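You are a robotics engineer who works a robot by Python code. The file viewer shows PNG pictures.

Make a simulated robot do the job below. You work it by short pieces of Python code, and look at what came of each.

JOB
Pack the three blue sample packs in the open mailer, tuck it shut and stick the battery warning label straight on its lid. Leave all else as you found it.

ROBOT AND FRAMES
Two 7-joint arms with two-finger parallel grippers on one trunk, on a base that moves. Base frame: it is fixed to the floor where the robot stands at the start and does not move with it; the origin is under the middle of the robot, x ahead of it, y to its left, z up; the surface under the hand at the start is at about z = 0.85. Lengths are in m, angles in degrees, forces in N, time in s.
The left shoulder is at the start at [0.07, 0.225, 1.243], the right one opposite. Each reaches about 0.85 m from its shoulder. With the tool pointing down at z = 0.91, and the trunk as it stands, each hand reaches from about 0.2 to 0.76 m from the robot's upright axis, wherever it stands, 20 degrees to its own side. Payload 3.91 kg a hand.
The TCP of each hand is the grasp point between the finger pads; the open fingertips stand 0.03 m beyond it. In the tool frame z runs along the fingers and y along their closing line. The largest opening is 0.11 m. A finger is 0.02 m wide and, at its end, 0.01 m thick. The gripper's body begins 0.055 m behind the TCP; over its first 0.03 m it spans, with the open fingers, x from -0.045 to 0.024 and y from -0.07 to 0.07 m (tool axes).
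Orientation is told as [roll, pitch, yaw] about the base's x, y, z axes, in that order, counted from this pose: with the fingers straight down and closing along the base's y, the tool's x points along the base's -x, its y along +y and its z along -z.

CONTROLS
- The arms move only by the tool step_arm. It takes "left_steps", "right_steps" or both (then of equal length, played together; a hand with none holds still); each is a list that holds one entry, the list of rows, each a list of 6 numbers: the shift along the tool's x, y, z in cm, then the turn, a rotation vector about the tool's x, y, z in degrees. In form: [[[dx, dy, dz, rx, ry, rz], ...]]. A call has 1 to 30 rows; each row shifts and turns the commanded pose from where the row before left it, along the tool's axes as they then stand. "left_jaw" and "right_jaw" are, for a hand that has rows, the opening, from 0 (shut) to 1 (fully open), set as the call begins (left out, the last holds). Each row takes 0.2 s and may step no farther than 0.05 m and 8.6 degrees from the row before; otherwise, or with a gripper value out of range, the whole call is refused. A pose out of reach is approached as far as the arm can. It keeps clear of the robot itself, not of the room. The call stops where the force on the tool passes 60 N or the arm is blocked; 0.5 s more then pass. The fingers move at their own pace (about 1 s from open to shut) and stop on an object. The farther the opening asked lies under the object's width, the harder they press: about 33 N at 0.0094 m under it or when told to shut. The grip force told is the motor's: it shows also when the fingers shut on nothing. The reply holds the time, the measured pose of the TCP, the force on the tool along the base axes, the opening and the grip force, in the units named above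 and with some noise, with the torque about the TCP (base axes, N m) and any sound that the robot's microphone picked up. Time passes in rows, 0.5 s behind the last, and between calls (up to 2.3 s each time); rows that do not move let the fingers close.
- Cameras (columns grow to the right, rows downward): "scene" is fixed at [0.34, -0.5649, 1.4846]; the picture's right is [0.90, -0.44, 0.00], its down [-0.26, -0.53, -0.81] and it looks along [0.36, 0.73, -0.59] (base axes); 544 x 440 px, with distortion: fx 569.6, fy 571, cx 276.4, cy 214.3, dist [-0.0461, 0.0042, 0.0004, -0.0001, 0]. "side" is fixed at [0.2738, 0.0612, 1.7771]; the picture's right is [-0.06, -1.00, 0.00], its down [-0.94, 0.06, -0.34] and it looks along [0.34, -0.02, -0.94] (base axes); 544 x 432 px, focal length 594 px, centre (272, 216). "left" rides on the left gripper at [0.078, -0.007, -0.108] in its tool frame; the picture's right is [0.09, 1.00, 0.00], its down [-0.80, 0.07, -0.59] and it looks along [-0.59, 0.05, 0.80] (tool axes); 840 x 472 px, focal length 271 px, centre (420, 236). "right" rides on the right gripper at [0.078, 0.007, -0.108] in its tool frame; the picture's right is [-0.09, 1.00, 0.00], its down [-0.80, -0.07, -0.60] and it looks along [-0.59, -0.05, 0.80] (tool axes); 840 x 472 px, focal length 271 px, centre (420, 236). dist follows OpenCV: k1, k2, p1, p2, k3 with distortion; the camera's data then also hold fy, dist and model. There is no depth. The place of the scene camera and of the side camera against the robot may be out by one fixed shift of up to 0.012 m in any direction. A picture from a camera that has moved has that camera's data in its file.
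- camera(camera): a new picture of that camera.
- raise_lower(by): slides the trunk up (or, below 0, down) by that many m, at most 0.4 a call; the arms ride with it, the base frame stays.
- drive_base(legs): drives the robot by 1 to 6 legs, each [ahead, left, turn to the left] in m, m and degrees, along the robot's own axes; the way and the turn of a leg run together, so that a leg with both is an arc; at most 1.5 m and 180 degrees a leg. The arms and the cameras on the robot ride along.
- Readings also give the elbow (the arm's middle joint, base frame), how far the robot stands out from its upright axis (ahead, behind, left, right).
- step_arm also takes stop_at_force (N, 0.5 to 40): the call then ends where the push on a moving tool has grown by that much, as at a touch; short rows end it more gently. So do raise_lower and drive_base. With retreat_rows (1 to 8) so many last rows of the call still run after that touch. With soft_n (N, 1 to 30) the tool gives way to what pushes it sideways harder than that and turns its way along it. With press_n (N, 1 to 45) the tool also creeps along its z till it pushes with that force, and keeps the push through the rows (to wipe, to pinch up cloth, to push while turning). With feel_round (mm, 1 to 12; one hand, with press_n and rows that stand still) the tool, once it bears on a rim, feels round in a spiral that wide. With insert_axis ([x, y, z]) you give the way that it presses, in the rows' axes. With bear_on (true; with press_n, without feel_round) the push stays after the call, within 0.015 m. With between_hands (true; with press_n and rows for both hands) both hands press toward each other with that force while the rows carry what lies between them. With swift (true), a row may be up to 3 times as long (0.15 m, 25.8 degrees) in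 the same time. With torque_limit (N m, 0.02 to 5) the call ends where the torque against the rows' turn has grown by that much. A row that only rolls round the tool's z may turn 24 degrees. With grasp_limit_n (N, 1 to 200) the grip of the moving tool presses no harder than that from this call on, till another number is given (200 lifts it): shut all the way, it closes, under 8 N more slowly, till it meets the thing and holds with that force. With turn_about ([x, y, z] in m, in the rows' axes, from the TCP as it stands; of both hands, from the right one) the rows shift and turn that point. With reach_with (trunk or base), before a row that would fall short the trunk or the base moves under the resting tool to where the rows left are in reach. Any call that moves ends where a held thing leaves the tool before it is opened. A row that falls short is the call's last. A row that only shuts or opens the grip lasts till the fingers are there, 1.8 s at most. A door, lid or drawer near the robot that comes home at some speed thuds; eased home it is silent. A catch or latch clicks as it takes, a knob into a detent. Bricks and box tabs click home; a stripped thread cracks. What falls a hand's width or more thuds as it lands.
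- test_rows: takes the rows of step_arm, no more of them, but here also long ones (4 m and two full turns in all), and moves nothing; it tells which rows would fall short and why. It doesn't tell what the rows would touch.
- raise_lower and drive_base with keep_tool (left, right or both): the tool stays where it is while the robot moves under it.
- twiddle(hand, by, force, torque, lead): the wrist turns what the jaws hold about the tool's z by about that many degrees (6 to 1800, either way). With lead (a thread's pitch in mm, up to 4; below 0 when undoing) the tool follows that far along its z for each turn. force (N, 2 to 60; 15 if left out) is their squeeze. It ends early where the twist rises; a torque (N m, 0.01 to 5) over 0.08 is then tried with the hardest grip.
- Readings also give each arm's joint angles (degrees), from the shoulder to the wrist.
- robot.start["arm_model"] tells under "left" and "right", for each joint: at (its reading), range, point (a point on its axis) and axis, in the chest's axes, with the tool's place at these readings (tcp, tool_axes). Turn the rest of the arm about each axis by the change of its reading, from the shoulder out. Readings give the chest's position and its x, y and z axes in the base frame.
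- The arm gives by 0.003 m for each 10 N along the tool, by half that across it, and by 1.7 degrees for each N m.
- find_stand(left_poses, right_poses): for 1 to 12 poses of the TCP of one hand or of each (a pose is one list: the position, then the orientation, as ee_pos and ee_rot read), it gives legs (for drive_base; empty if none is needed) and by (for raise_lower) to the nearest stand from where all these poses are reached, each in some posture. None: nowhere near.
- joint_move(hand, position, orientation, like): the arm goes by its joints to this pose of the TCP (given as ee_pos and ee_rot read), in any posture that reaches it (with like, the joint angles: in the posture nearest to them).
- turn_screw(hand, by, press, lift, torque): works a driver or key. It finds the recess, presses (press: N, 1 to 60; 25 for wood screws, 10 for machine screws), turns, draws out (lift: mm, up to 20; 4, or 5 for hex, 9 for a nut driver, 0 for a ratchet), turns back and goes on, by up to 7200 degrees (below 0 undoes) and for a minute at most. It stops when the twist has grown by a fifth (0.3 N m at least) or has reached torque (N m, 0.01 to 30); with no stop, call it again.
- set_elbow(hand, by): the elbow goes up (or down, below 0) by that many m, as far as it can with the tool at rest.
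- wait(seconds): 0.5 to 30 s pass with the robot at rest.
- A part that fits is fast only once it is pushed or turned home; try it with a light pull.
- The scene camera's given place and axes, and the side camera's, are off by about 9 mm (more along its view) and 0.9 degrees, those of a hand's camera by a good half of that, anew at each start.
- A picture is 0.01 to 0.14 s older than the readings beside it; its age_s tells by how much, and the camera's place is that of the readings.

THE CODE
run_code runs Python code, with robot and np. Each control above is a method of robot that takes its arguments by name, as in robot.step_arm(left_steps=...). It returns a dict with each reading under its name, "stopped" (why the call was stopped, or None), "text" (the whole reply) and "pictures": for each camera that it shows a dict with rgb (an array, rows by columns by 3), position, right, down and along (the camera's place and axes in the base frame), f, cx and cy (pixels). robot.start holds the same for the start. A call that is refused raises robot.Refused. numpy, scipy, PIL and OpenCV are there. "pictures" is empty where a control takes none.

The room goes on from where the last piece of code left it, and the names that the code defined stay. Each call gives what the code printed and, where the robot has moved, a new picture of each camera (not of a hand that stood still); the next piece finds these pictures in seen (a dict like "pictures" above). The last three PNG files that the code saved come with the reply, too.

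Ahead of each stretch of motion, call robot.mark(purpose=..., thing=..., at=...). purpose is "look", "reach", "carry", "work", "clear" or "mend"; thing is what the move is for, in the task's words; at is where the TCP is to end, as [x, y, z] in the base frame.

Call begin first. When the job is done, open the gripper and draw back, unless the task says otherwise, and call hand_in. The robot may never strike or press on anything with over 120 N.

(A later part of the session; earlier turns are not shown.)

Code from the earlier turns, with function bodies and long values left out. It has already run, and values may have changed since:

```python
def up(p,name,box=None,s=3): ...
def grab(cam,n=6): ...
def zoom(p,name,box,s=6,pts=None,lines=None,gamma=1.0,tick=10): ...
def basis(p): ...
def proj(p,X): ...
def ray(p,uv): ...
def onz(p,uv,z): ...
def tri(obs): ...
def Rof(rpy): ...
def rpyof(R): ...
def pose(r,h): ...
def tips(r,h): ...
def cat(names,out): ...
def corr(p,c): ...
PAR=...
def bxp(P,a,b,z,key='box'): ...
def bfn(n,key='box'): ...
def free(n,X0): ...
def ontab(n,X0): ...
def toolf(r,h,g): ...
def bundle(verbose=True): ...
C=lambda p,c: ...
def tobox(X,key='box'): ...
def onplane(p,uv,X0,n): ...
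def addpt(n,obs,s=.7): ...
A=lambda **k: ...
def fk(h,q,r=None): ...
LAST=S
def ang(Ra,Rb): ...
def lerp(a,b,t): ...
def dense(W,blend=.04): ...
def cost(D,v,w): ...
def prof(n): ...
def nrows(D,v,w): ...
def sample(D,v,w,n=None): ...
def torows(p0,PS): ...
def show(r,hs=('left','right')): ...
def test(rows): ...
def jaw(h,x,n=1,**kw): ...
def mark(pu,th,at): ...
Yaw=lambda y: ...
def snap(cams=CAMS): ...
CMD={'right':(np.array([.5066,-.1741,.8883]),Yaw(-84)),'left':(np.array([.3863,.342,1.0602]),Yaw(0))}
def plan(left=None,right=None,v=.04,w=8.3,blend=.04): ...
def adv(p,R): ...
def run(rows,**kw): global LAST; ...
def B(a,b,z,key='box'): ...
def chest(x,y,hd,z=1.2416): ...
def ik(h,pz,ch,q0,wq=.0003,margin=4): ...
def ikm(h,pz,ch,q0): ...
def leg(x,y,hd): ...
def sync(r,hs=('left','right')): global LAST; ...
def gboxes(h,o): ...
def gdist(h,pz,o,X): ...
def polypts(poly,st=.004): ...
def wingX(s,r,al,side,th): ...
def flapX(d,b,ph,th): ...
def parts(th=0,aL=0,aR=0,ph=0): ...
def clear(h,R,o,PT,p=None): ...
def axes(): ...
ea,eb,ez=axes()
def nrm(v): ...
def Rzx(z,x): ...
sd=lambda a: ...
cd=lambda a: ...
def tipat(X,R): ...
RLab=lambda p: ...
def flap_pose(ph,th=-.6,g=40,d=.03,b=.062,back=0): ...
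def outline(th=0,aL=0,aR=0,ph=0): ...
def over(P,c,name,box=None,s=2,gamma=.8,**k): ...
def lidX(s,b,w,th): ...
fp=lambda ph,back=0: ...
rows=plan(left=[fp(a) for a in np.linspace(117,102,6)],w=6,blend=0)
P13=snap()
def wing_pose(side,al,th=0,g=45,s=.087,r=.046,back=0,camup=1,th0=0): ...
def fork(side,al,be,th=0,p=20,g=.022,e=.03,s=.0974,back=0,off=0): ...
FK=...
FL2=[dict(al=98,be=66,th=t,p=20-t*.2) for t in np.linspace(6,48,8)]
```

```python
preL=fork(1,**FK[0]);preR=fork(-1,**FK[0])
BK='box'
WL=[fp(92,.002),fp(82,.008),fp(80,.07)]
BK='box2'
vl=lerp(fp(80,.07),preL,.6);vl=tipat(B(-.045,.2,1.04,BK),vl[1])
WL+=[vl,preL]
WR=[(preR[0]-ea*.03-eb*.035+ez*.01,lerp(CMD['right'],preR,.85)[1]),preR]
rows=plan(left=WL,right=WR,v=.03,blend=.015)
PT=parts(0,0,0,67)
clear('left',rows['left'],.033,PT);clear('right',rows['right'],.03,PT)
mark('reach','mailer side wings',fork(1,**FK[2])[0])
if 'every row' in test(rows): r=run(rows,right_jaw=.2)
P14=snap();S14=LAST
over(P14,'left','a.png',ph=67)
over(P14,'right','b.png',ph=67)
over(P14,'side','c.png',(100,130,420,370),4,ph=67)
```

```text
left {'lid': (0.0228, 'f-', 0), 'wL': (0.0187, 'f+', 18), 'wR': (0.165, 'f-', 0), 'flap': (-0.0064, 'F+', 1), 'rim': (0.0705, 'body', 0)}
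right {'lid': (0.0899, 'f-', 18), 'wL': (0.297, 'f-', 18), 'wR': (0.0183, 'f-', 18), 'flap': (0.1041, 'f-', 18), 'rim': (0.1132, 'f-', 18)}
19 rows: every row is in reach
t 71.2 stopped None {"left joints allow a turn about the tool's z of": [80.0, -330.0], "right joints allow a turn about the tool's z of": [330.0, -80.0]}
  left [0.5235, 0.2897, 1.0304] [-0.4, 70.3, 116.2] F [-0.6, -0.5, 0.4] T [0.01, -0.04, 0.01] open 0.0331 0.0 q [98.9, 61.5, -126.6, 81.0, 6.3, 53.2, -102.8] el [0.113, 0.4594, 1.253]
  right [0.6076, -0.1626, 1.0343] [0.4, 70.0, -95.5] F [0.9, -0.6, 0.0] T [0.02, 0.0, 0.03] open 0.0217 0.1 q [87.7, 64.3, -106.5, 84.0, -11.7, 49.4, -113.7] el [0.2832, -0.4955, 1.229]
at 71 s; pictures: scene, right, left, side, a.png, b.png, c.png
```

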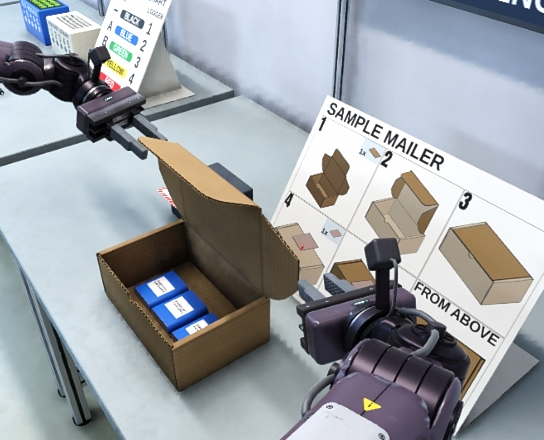

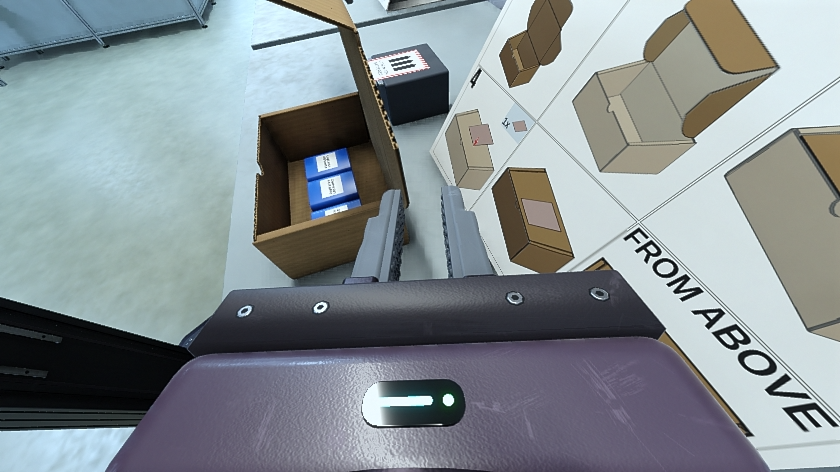

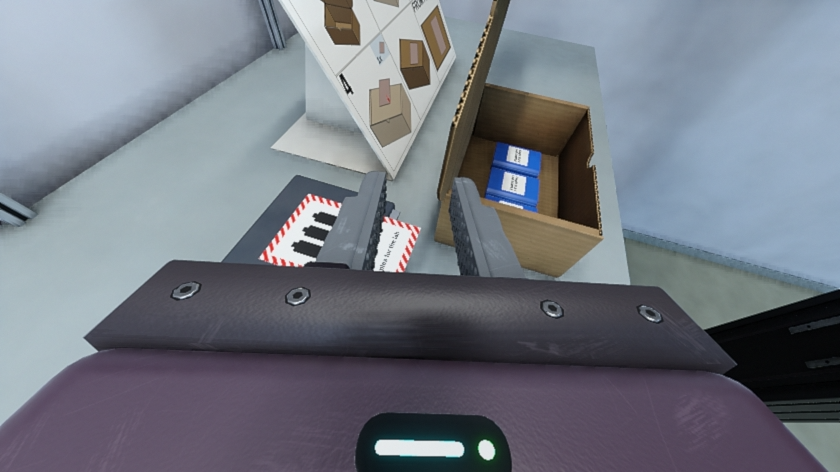

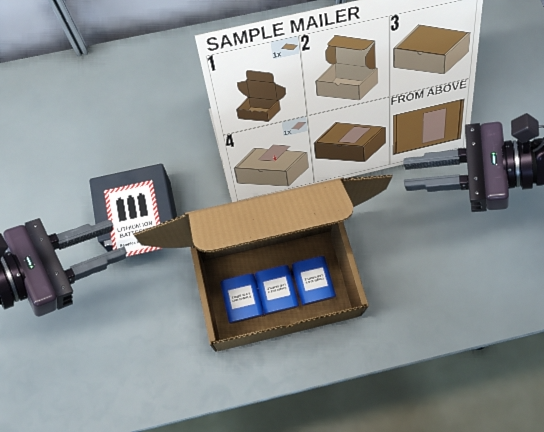

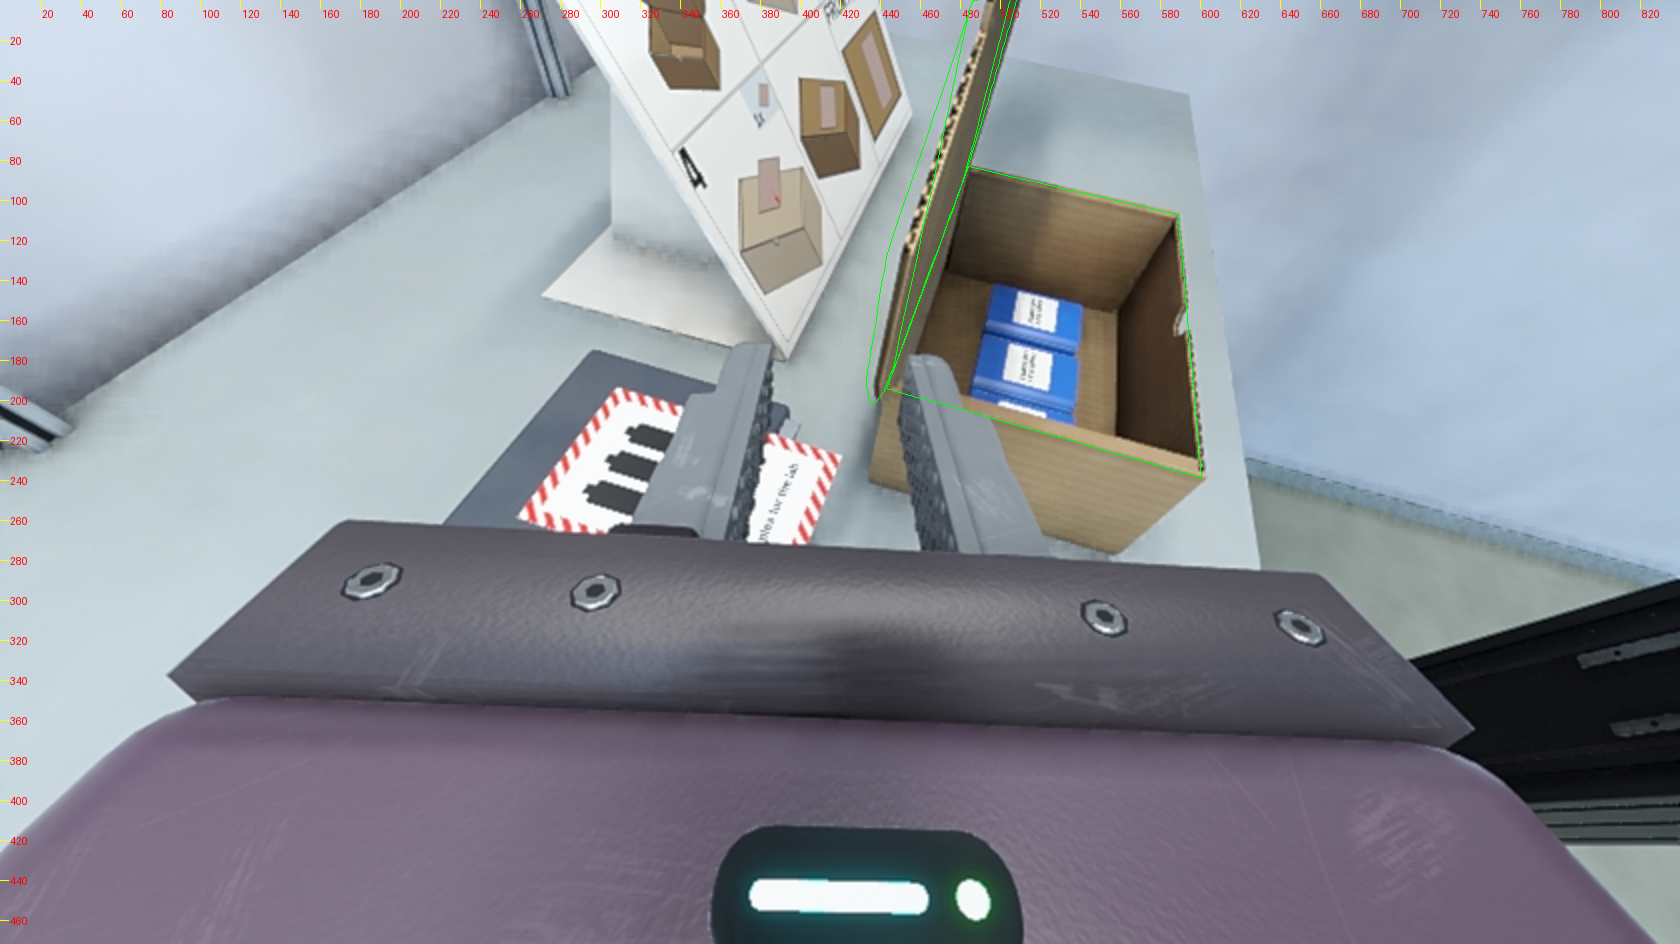

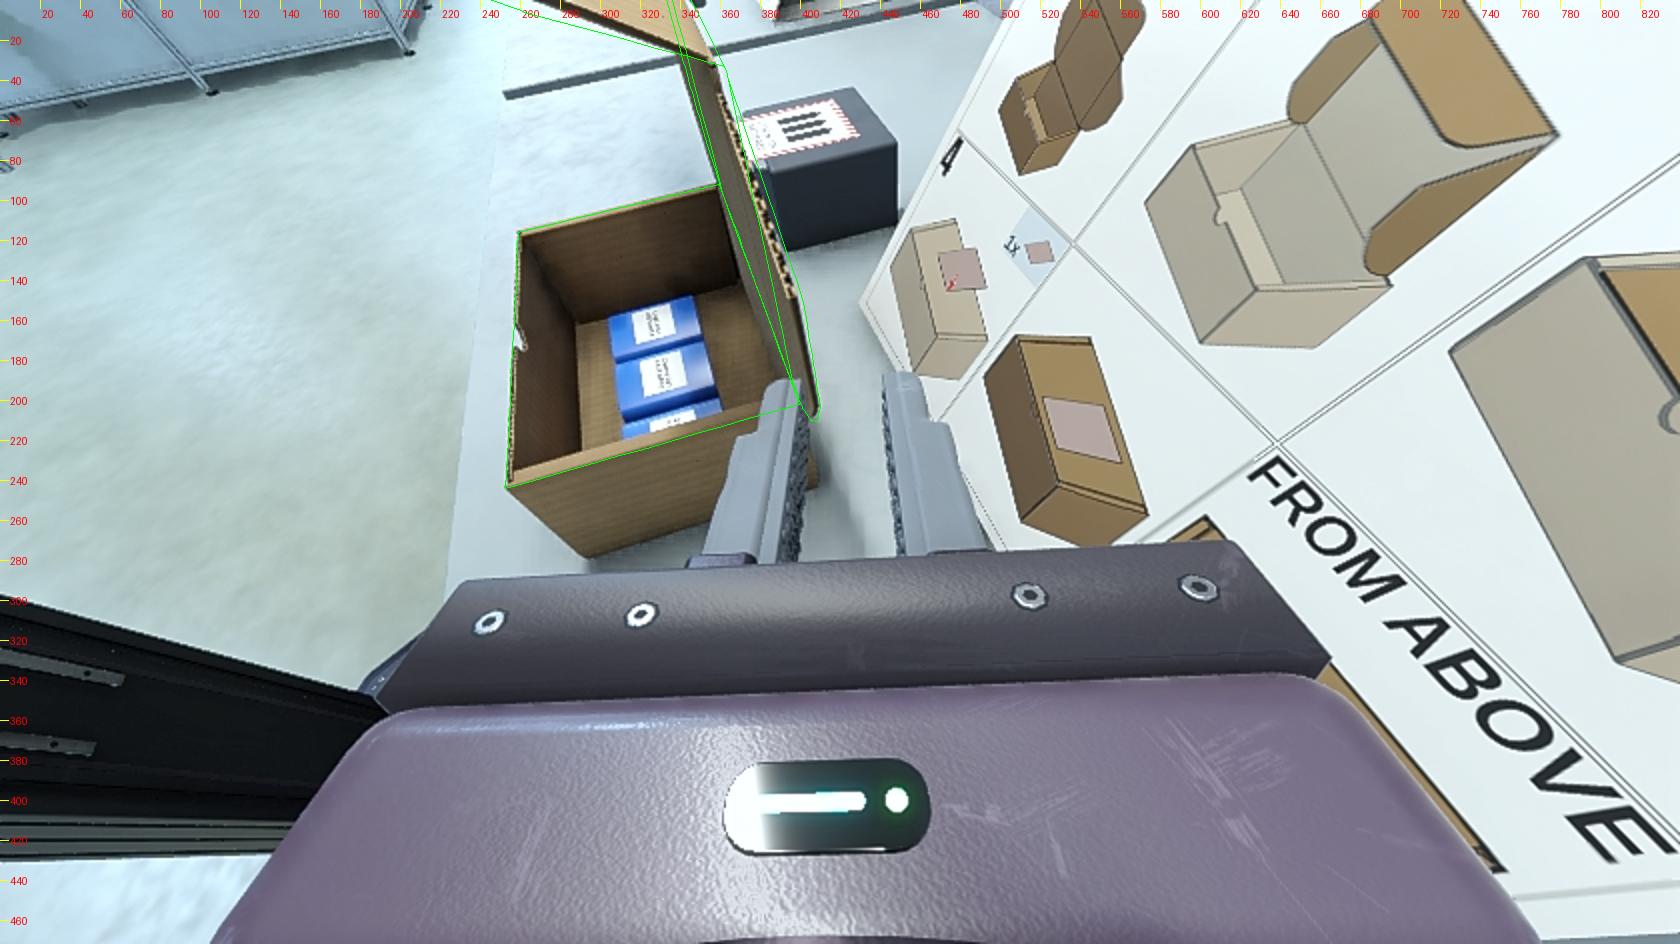

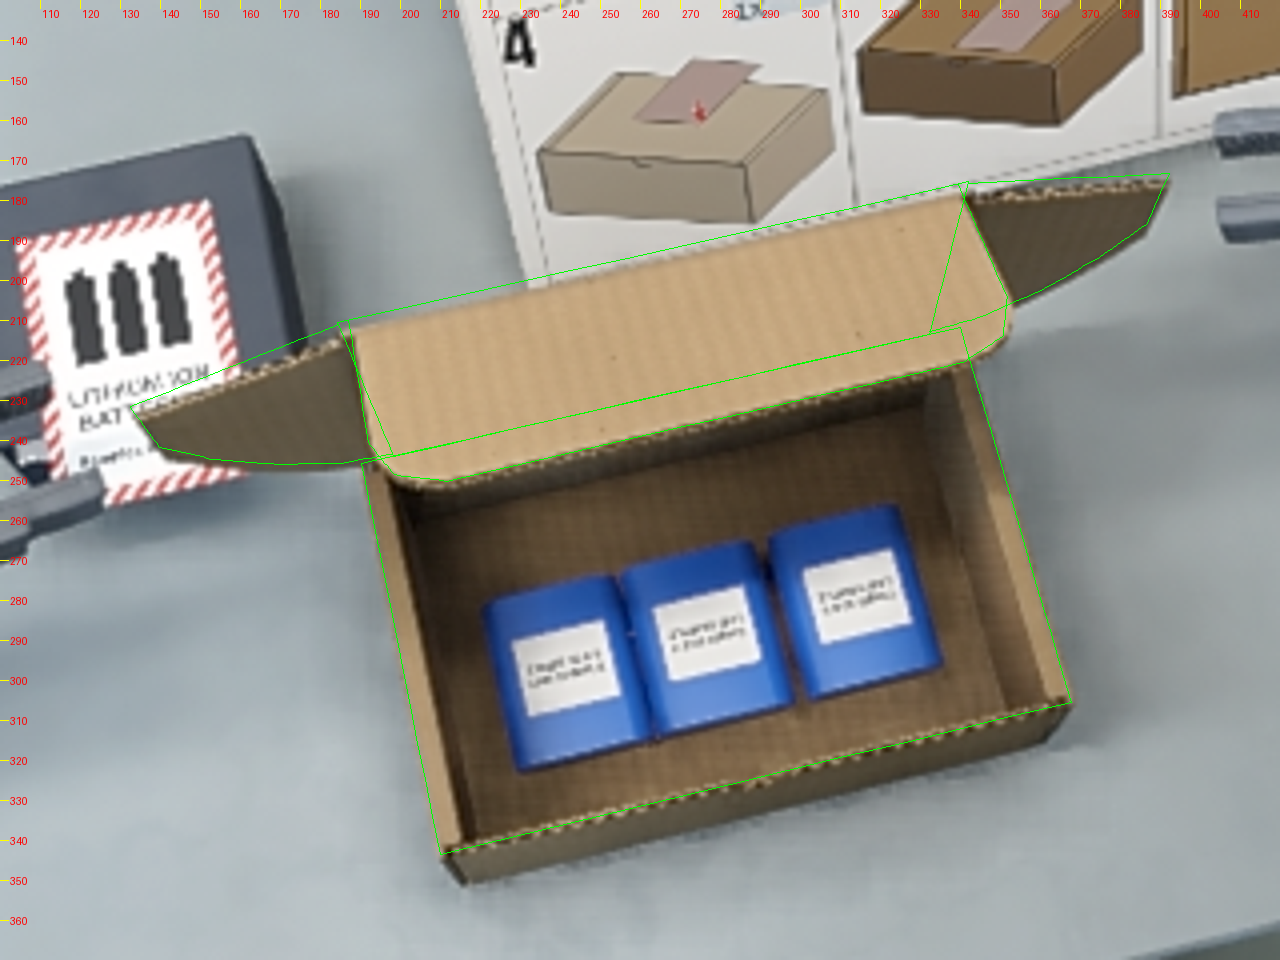

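```python
AP=[dict(al=0,be=17,back=.034,off=-.005,th=1.2),dict(al=0,be=22,back=.005,off=-.0025,th=1.2)]
FK2=AP+[dict(k,th=1.2) for k in FK[2:]]
t_=plan(left=[fork(1,**k) for k in AP],right=[fork(-1,**k) for k in AP],v=.005,blend=0)
PT={k:v for k,v in parts(1.2,0,0,65).items() if k[0]=='w'}
for h in t_: clear(h,t_[h],.022,PT)
rows=plan(left=[fork(1,**k) for k in FK2],right=[fork(-1,**k) for k in FK2],v=.009,w=5,blend=0)
for h in rows: rows[h]+=[[0]*6]*2
mark('work','mailer side wings',fork(1,**FK2[-1])[0])
if 'every row' in test(rows): r=run(rows,left_jaw=.2)
P15=snap();S15=LAST
K=dict(th=1.2,aL=98,aR=98,ph=65)
over(P15,'left','a.png',**K);over(P15,'right','b.png',**K);over(P15,'side','c.png',(100,130,420,370),4,**K)
```

```text
left {'wL': (0.0056, 'f+', 11), 'wR': (0.2501, 'f+', 11)}
right {'wL': (0.2501, 'f-', 11), 'wR': (0.0056, 'f-', 11)}
25 rows: every row is in reach
resync left 0.052089614724889745
resync right 0.05185978644291363
t 74.7 stopped stopped in row 17 (left hand): the held thing left the tool; the commanded pose is now the measured one {"left joints allow a turn about the tool's z of": [80.0, -270.0], "right joints allow a turn about the tool's z of": [280.0, -70.0], 'stopped in row 17 (left hand)': 'the held thing left the tool; the commanded pose is now the measured one'}
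  left [0.4822, 0.2015, 1.032] [0.8, 69.8, 167.3] F [-1.2, 2.1, 0.2] T [0.06, 0.03, 0.05] open 0.0226 2.0 q [90.5, 71.4, -120.0, 126.4, 10.9, -30.7, -98.0] el [0.064, 0.4738, 1.2354]
  right [0.5385, -0.0942, 1.0335] [0.1, 69.8, -145.6] F [0.3, -2.9, 0.0] T [-0.04, -0.03, 0.0] open 0.022 1.3 q [77.1, 70.0, -105.0, 126.9, 8.4, -34.5, -100.6] el [0.2566, -0.5111, 1.2134]
at 75 s; pictures: scene, right, left, side, a.png, b.png, c.png
```

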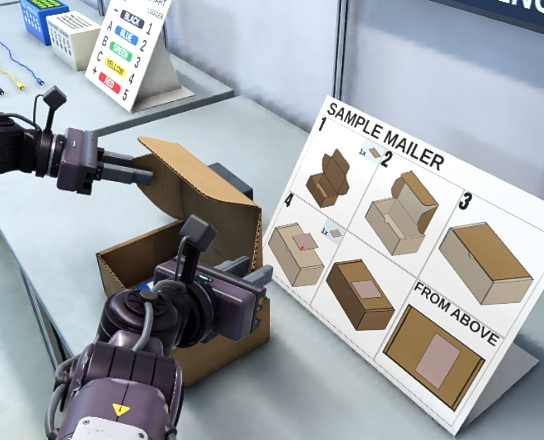

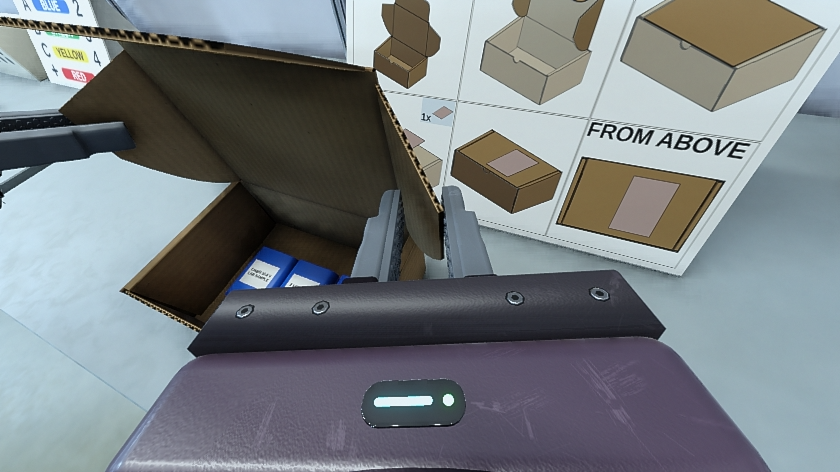

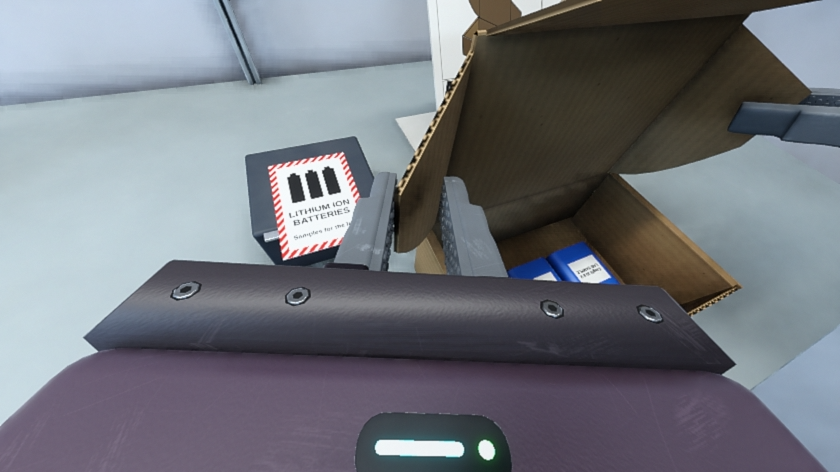

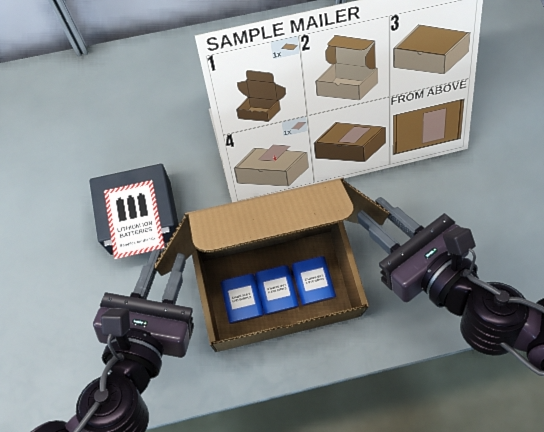

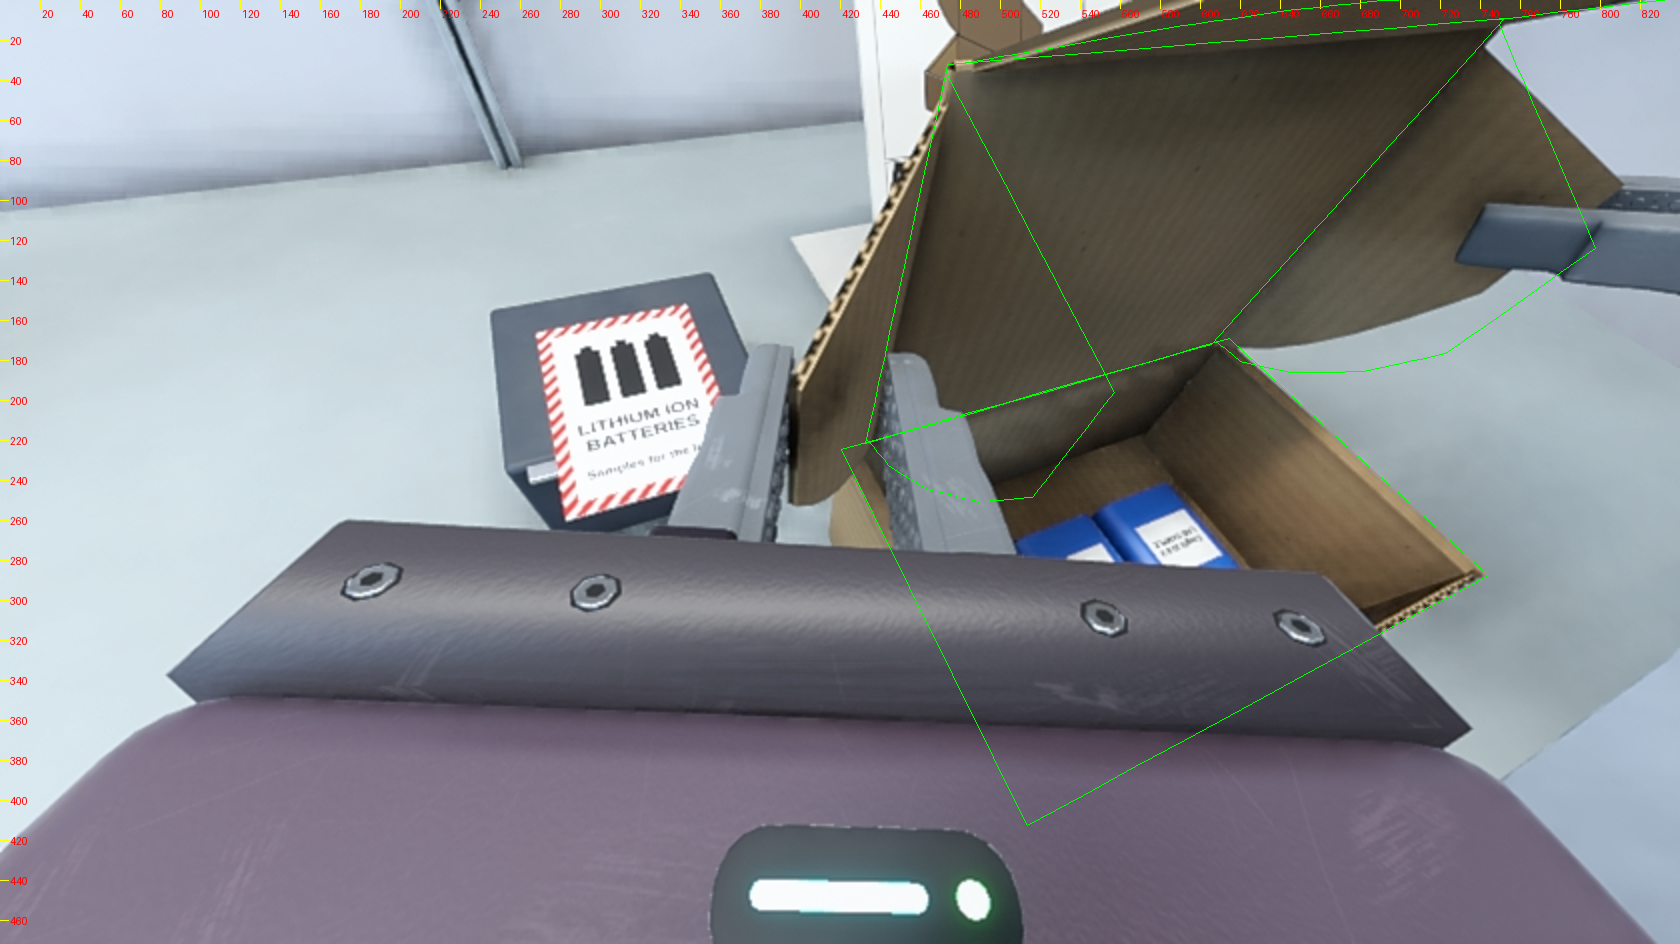

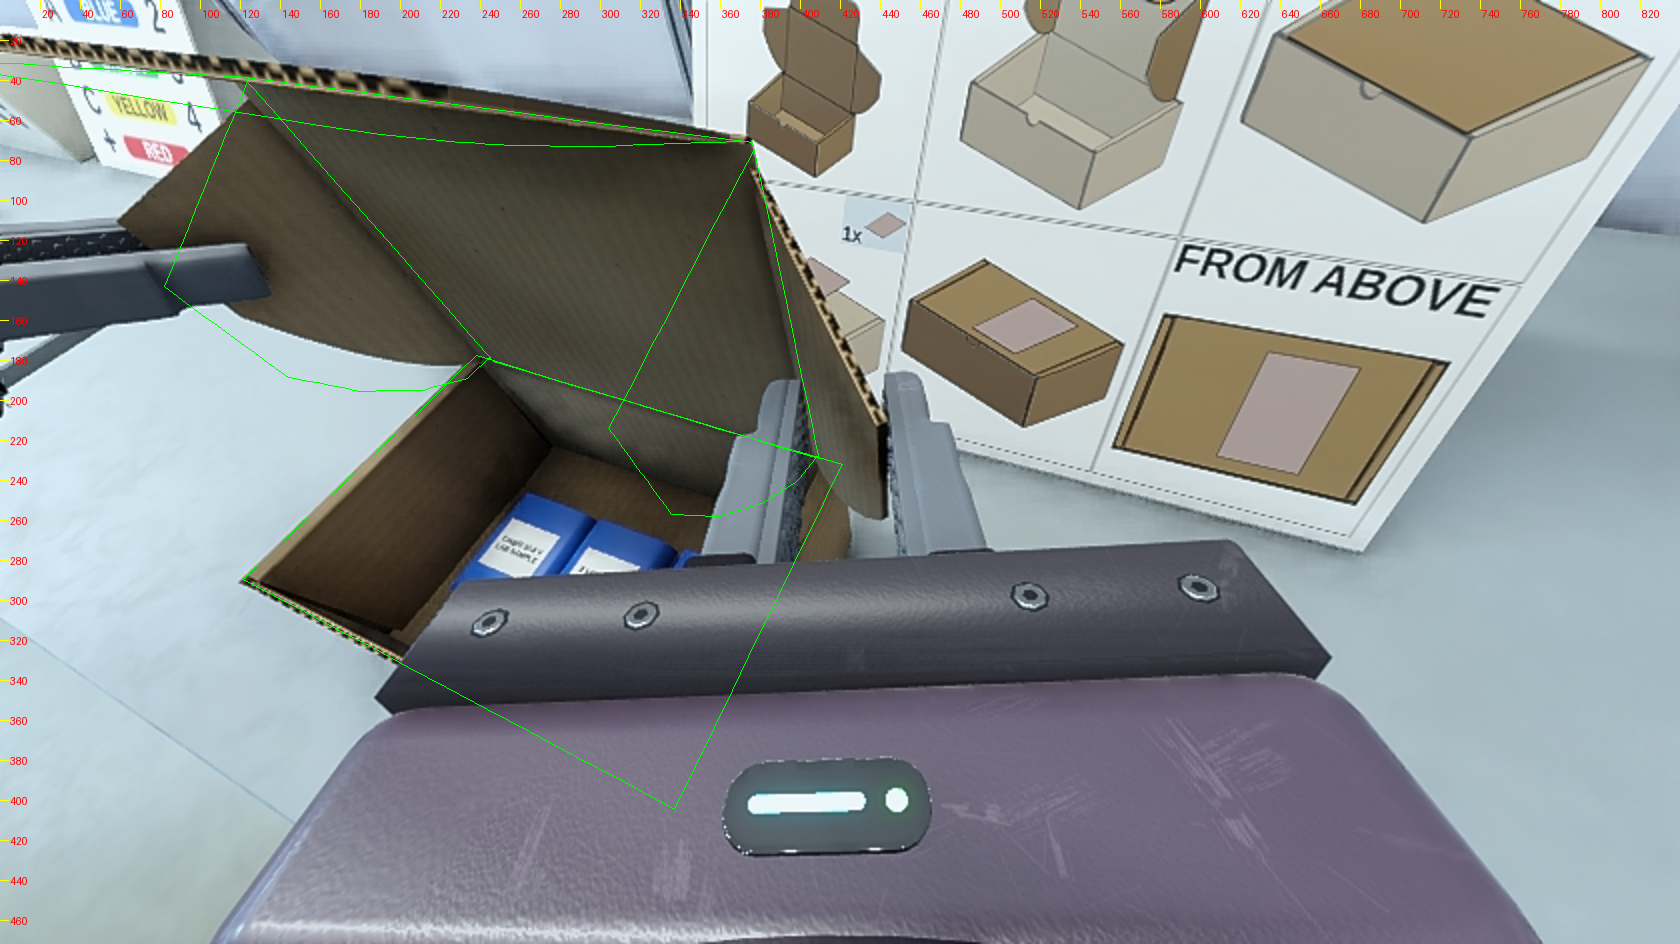

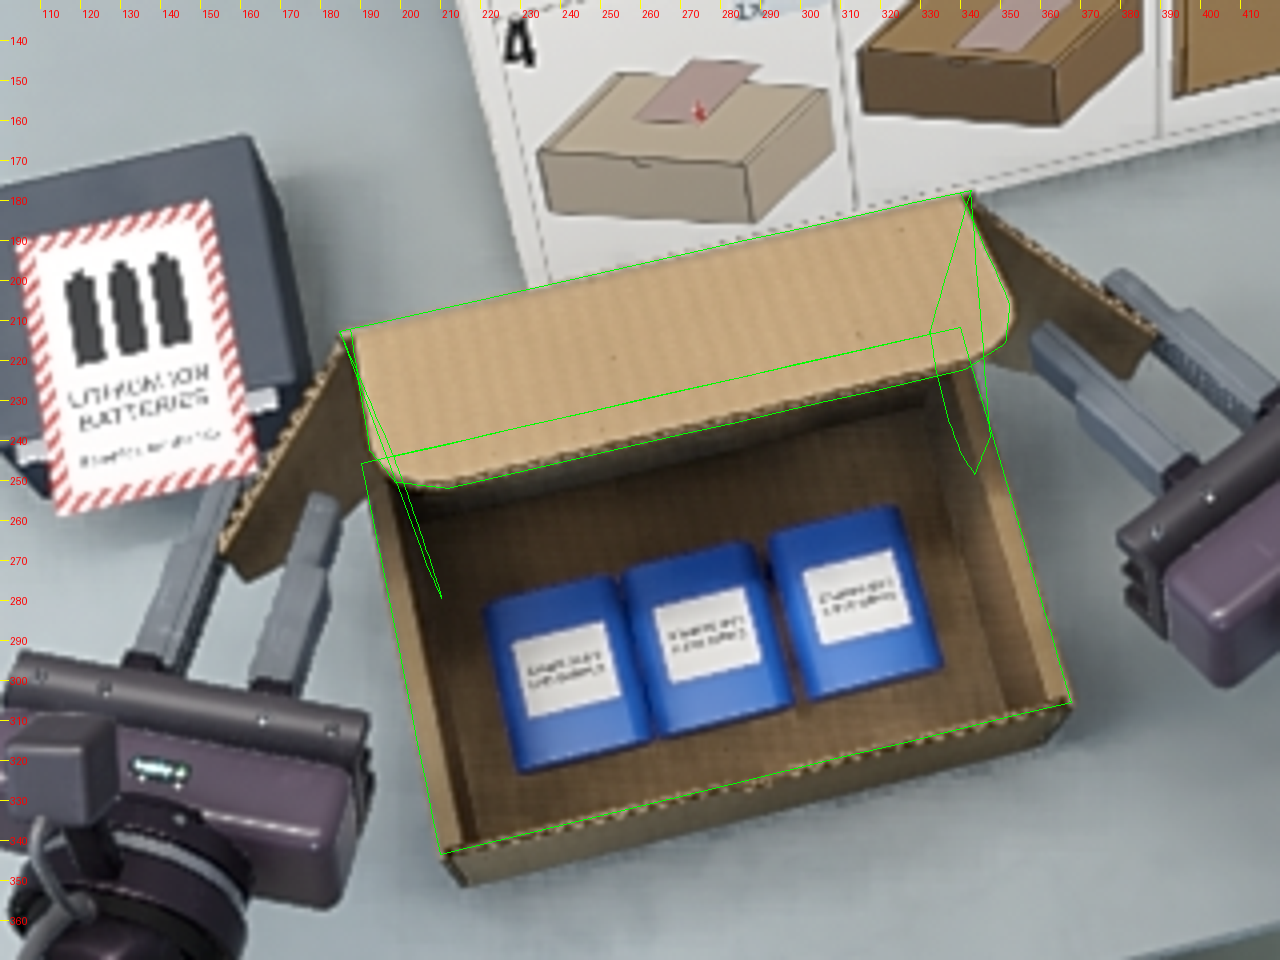

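```python
for h,sd_ in(('left',1),('right',-1)):
    ds=[(np.linalg.norm(fork(sd_,a,66,th=1.2)[0]-CMD[h][0]),a) for a in range(40,70)];print(h,min(ds))
KK=[dict(al=a,be=66,th=1.2) for a in(58,66,74,82,90,98)]
rows=plan(left=[fork(1,**k) for k in KK],right=[fork(-1,**k) for k in KK],v=.009,w=5,blend=0)
for h in rows: rows[h]+=[[0]*6]*2
r=run(rows)
P16=snap();S16=LAST
over(P16,'left','a.png',**K);over(P16,'right','b.png',**K);over(P16,'side','c.png',(100,130,420,370),4,**K)
```

```text
left (np.float64(0.002503020521886733), 44)
right (np.float64(0.002350532722316575), 44)
t 76.8 stopped None {'left_mean force': [0.39, 1.98, -0.72], 'right_mean force': [0.96, -1.62, -0.37], "left joints allow a turn about the tool's z of": [80.0, -280.0], "right joints allow a turn about the tool's z of": [340.0, -80.0]}
  left [0.472, 0.1517, 1.0303] [0.9, 69.8, 167.7] F [0.4, 3.1, -0.2] T [0.05, 0.02, 0.04] open 0.0224 1.2 q [87.4, 64.5, -118.8, 129.5, 14.6, -40.4, -99.5] el [0.1036, 0.4641, 1.2294]
  right [0.5103, -0.0526, 1.0319] [0.1, 69.7, -146.0] F [0.0, -1.9, -1.7] T [-0.05, 0.01, -0.03] open 0.022 0.8 q [74.4, 63.0, -104.9, 129.4, 12.7, -43.9, -103.8] el [0.281, -0.4889, 1.1949]
at 77 s; pictures: scene, right, left, side, a.png, b.png, c.png
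```

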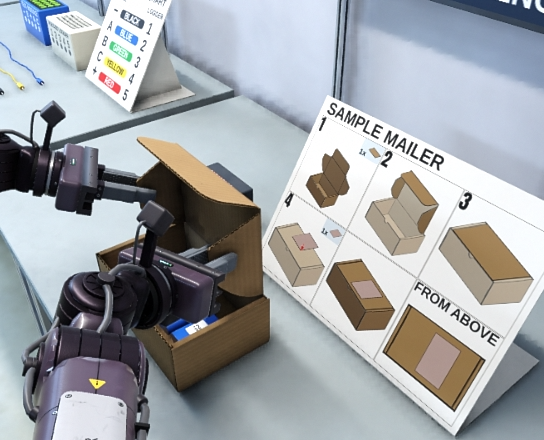

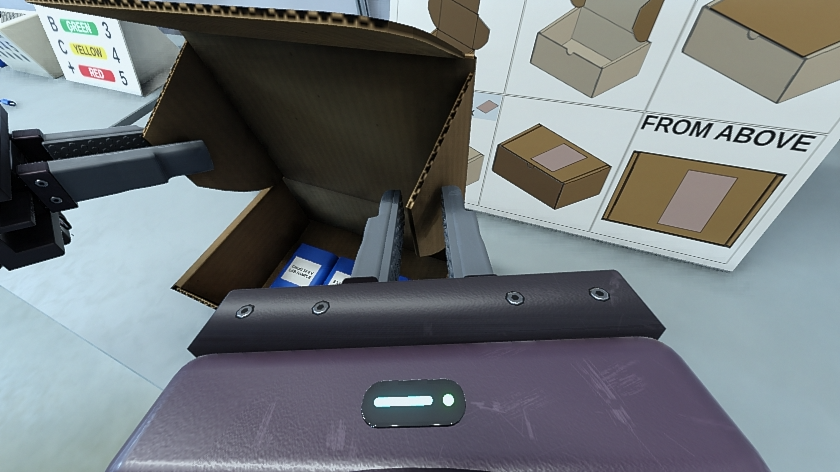

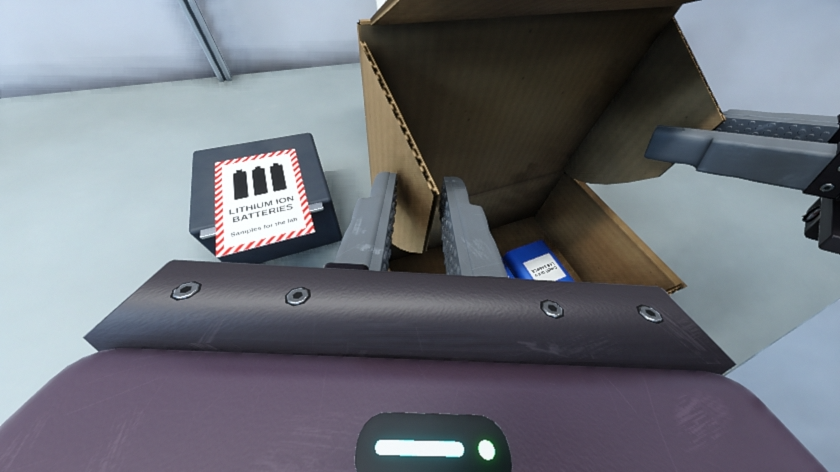

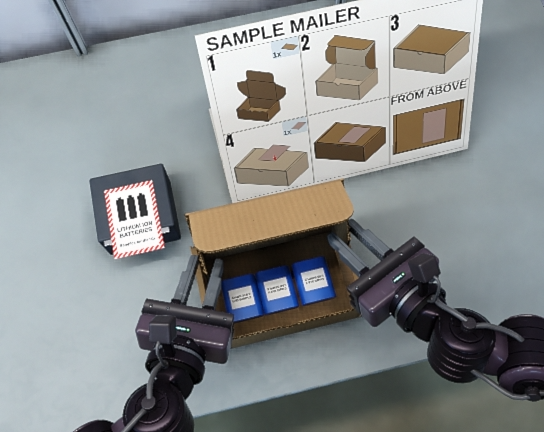

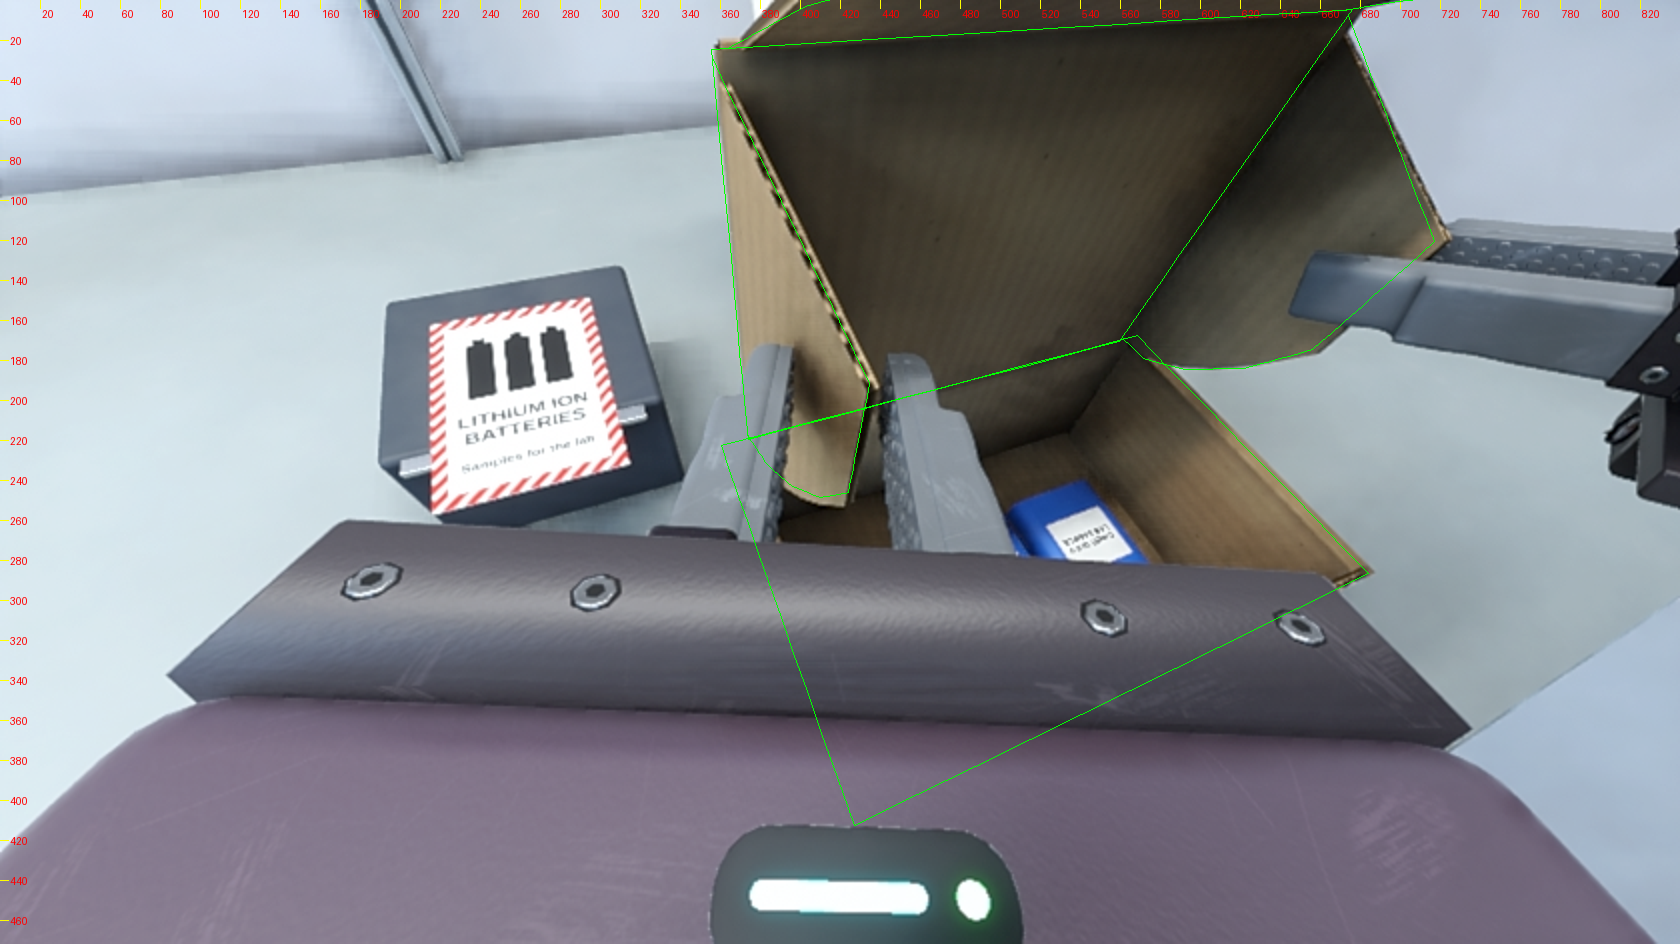

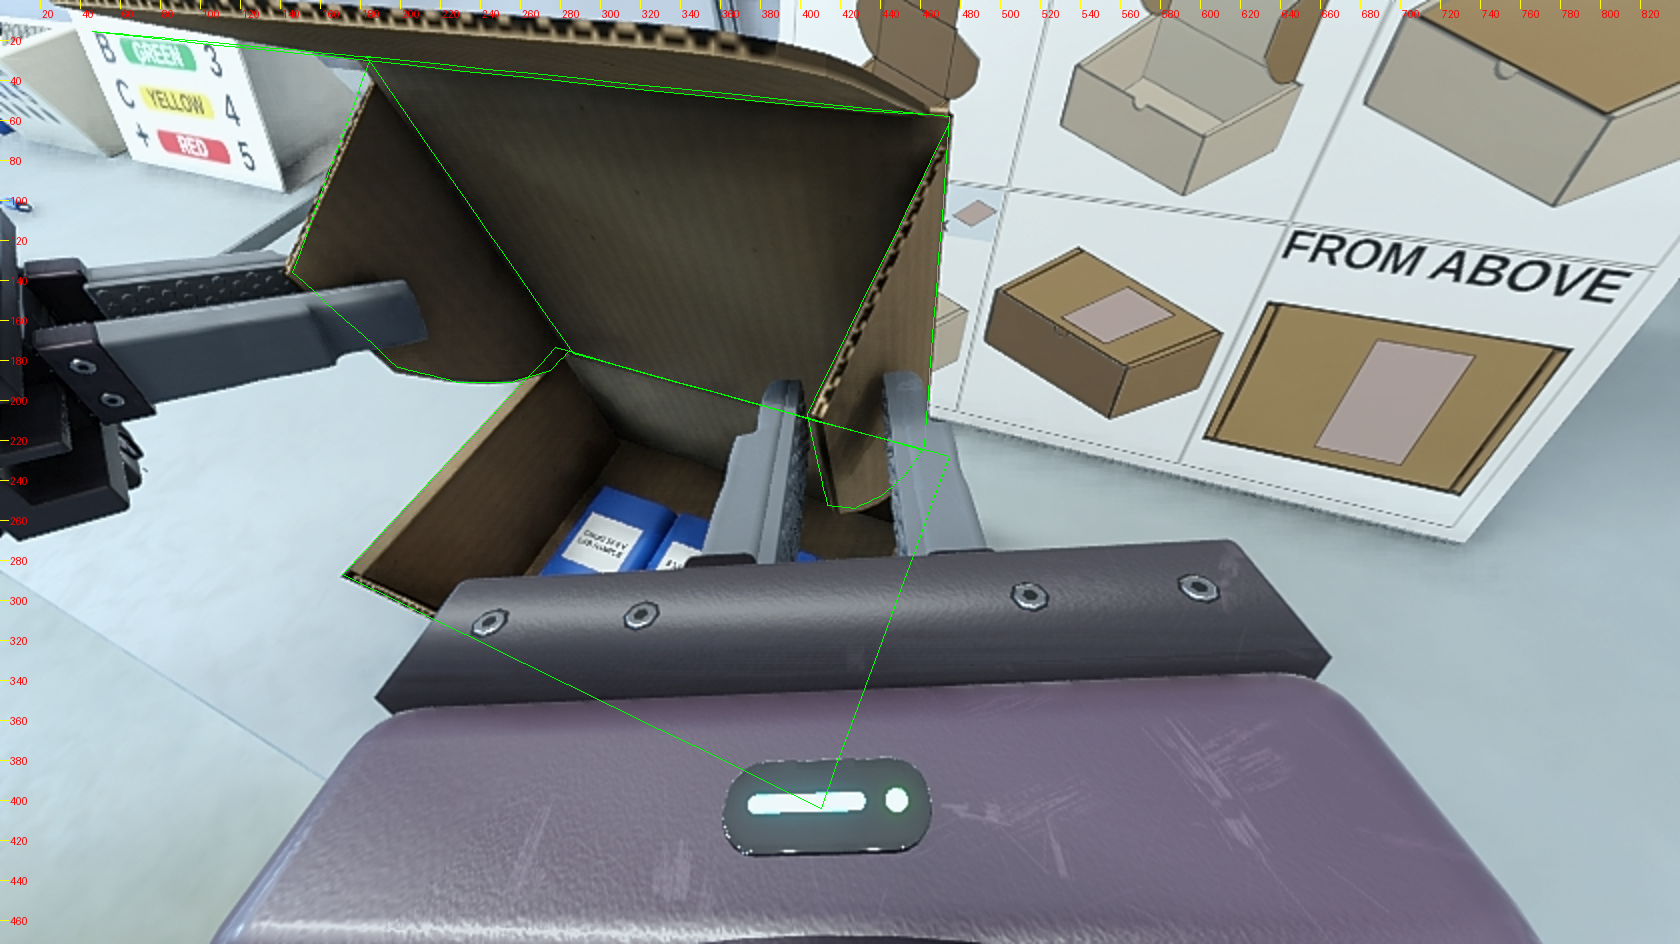

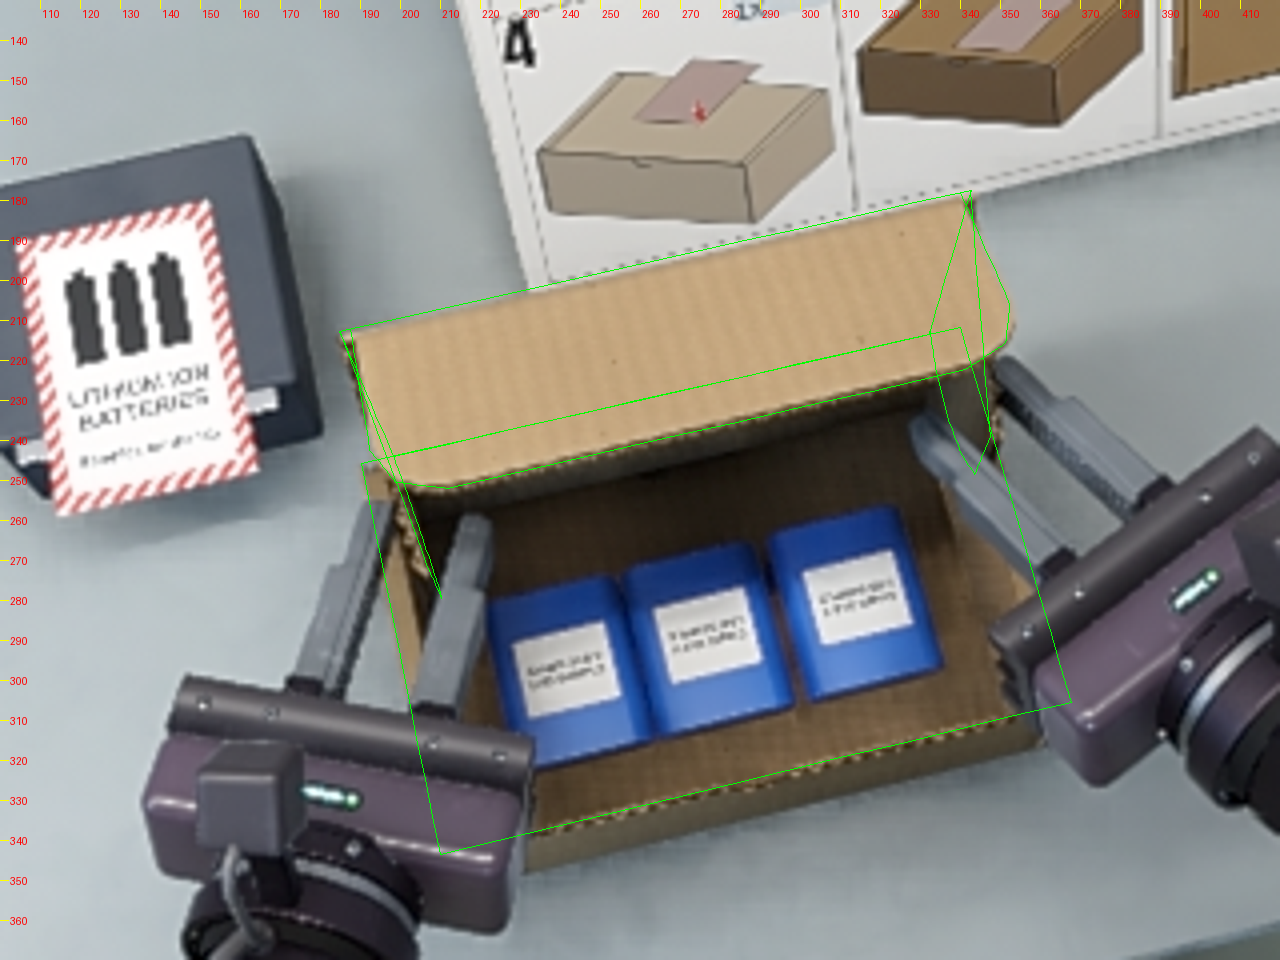

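```python
kk=lambda t:dict(al=99,be=66,th=t,p=20-t*.2)
mark('work','mailer lid',fork(1,**kk(48))[0])
KK=[kk(t) for t in np.linspace(5,30,6)]
rows=plan(left=[fork(1,**k) for k in KK],right=[fork(-1,**k) for k in KK],v=.008,w=5,blend=0)
for h in rows: rows[h]+=[[0]*6]*2
if 'every row' in test(rows): r=run(rows)
P17=snap();S17=LAST
K=dict(th=30,aL=98,aR=98,ph=65)
over(P17,'left','a.png',**K);over(P17,'right','b.png',**K)
```

```text
11 rows: every row is in reach
t 79.1 stopped None {'left_mean force': [-0.09, -0.52, 0.11], 'right_mean force': [-0.18, -0.17, 0.06], "left joints allow a turn about the tool's z of": [50.0, -300.0], "right joints allow a turn about the tool's z of": [310.0, -50.0]}
  left [0.4344, 0.1411, 0.9931] [0.6, 76.0, 167.1] F [0.3, 0.2, -0.5] T [0.02, 0.01, -0.02] open 0.0219 0.0 q [72.4, 61.2, -124.5, 129.1, 46.9, -35.2, -124.9] el [0.1064, 0.4578, 1.1853]
  right [0.4682, -0.0583, 0.9943] [-0.5, 76.0, -146.3] F [0.4, 0.5, -0.4] T [0.02, -0.01, 0.0] open 0.0215 0.0 q [62.5, 59.7, -114.0, 129.2, 46.6, -37.3, -129.7] el [0.2787, -0.4822, 1.1575]
at 79 s; pictures: scene, right, left, side, a.png, b.png
```

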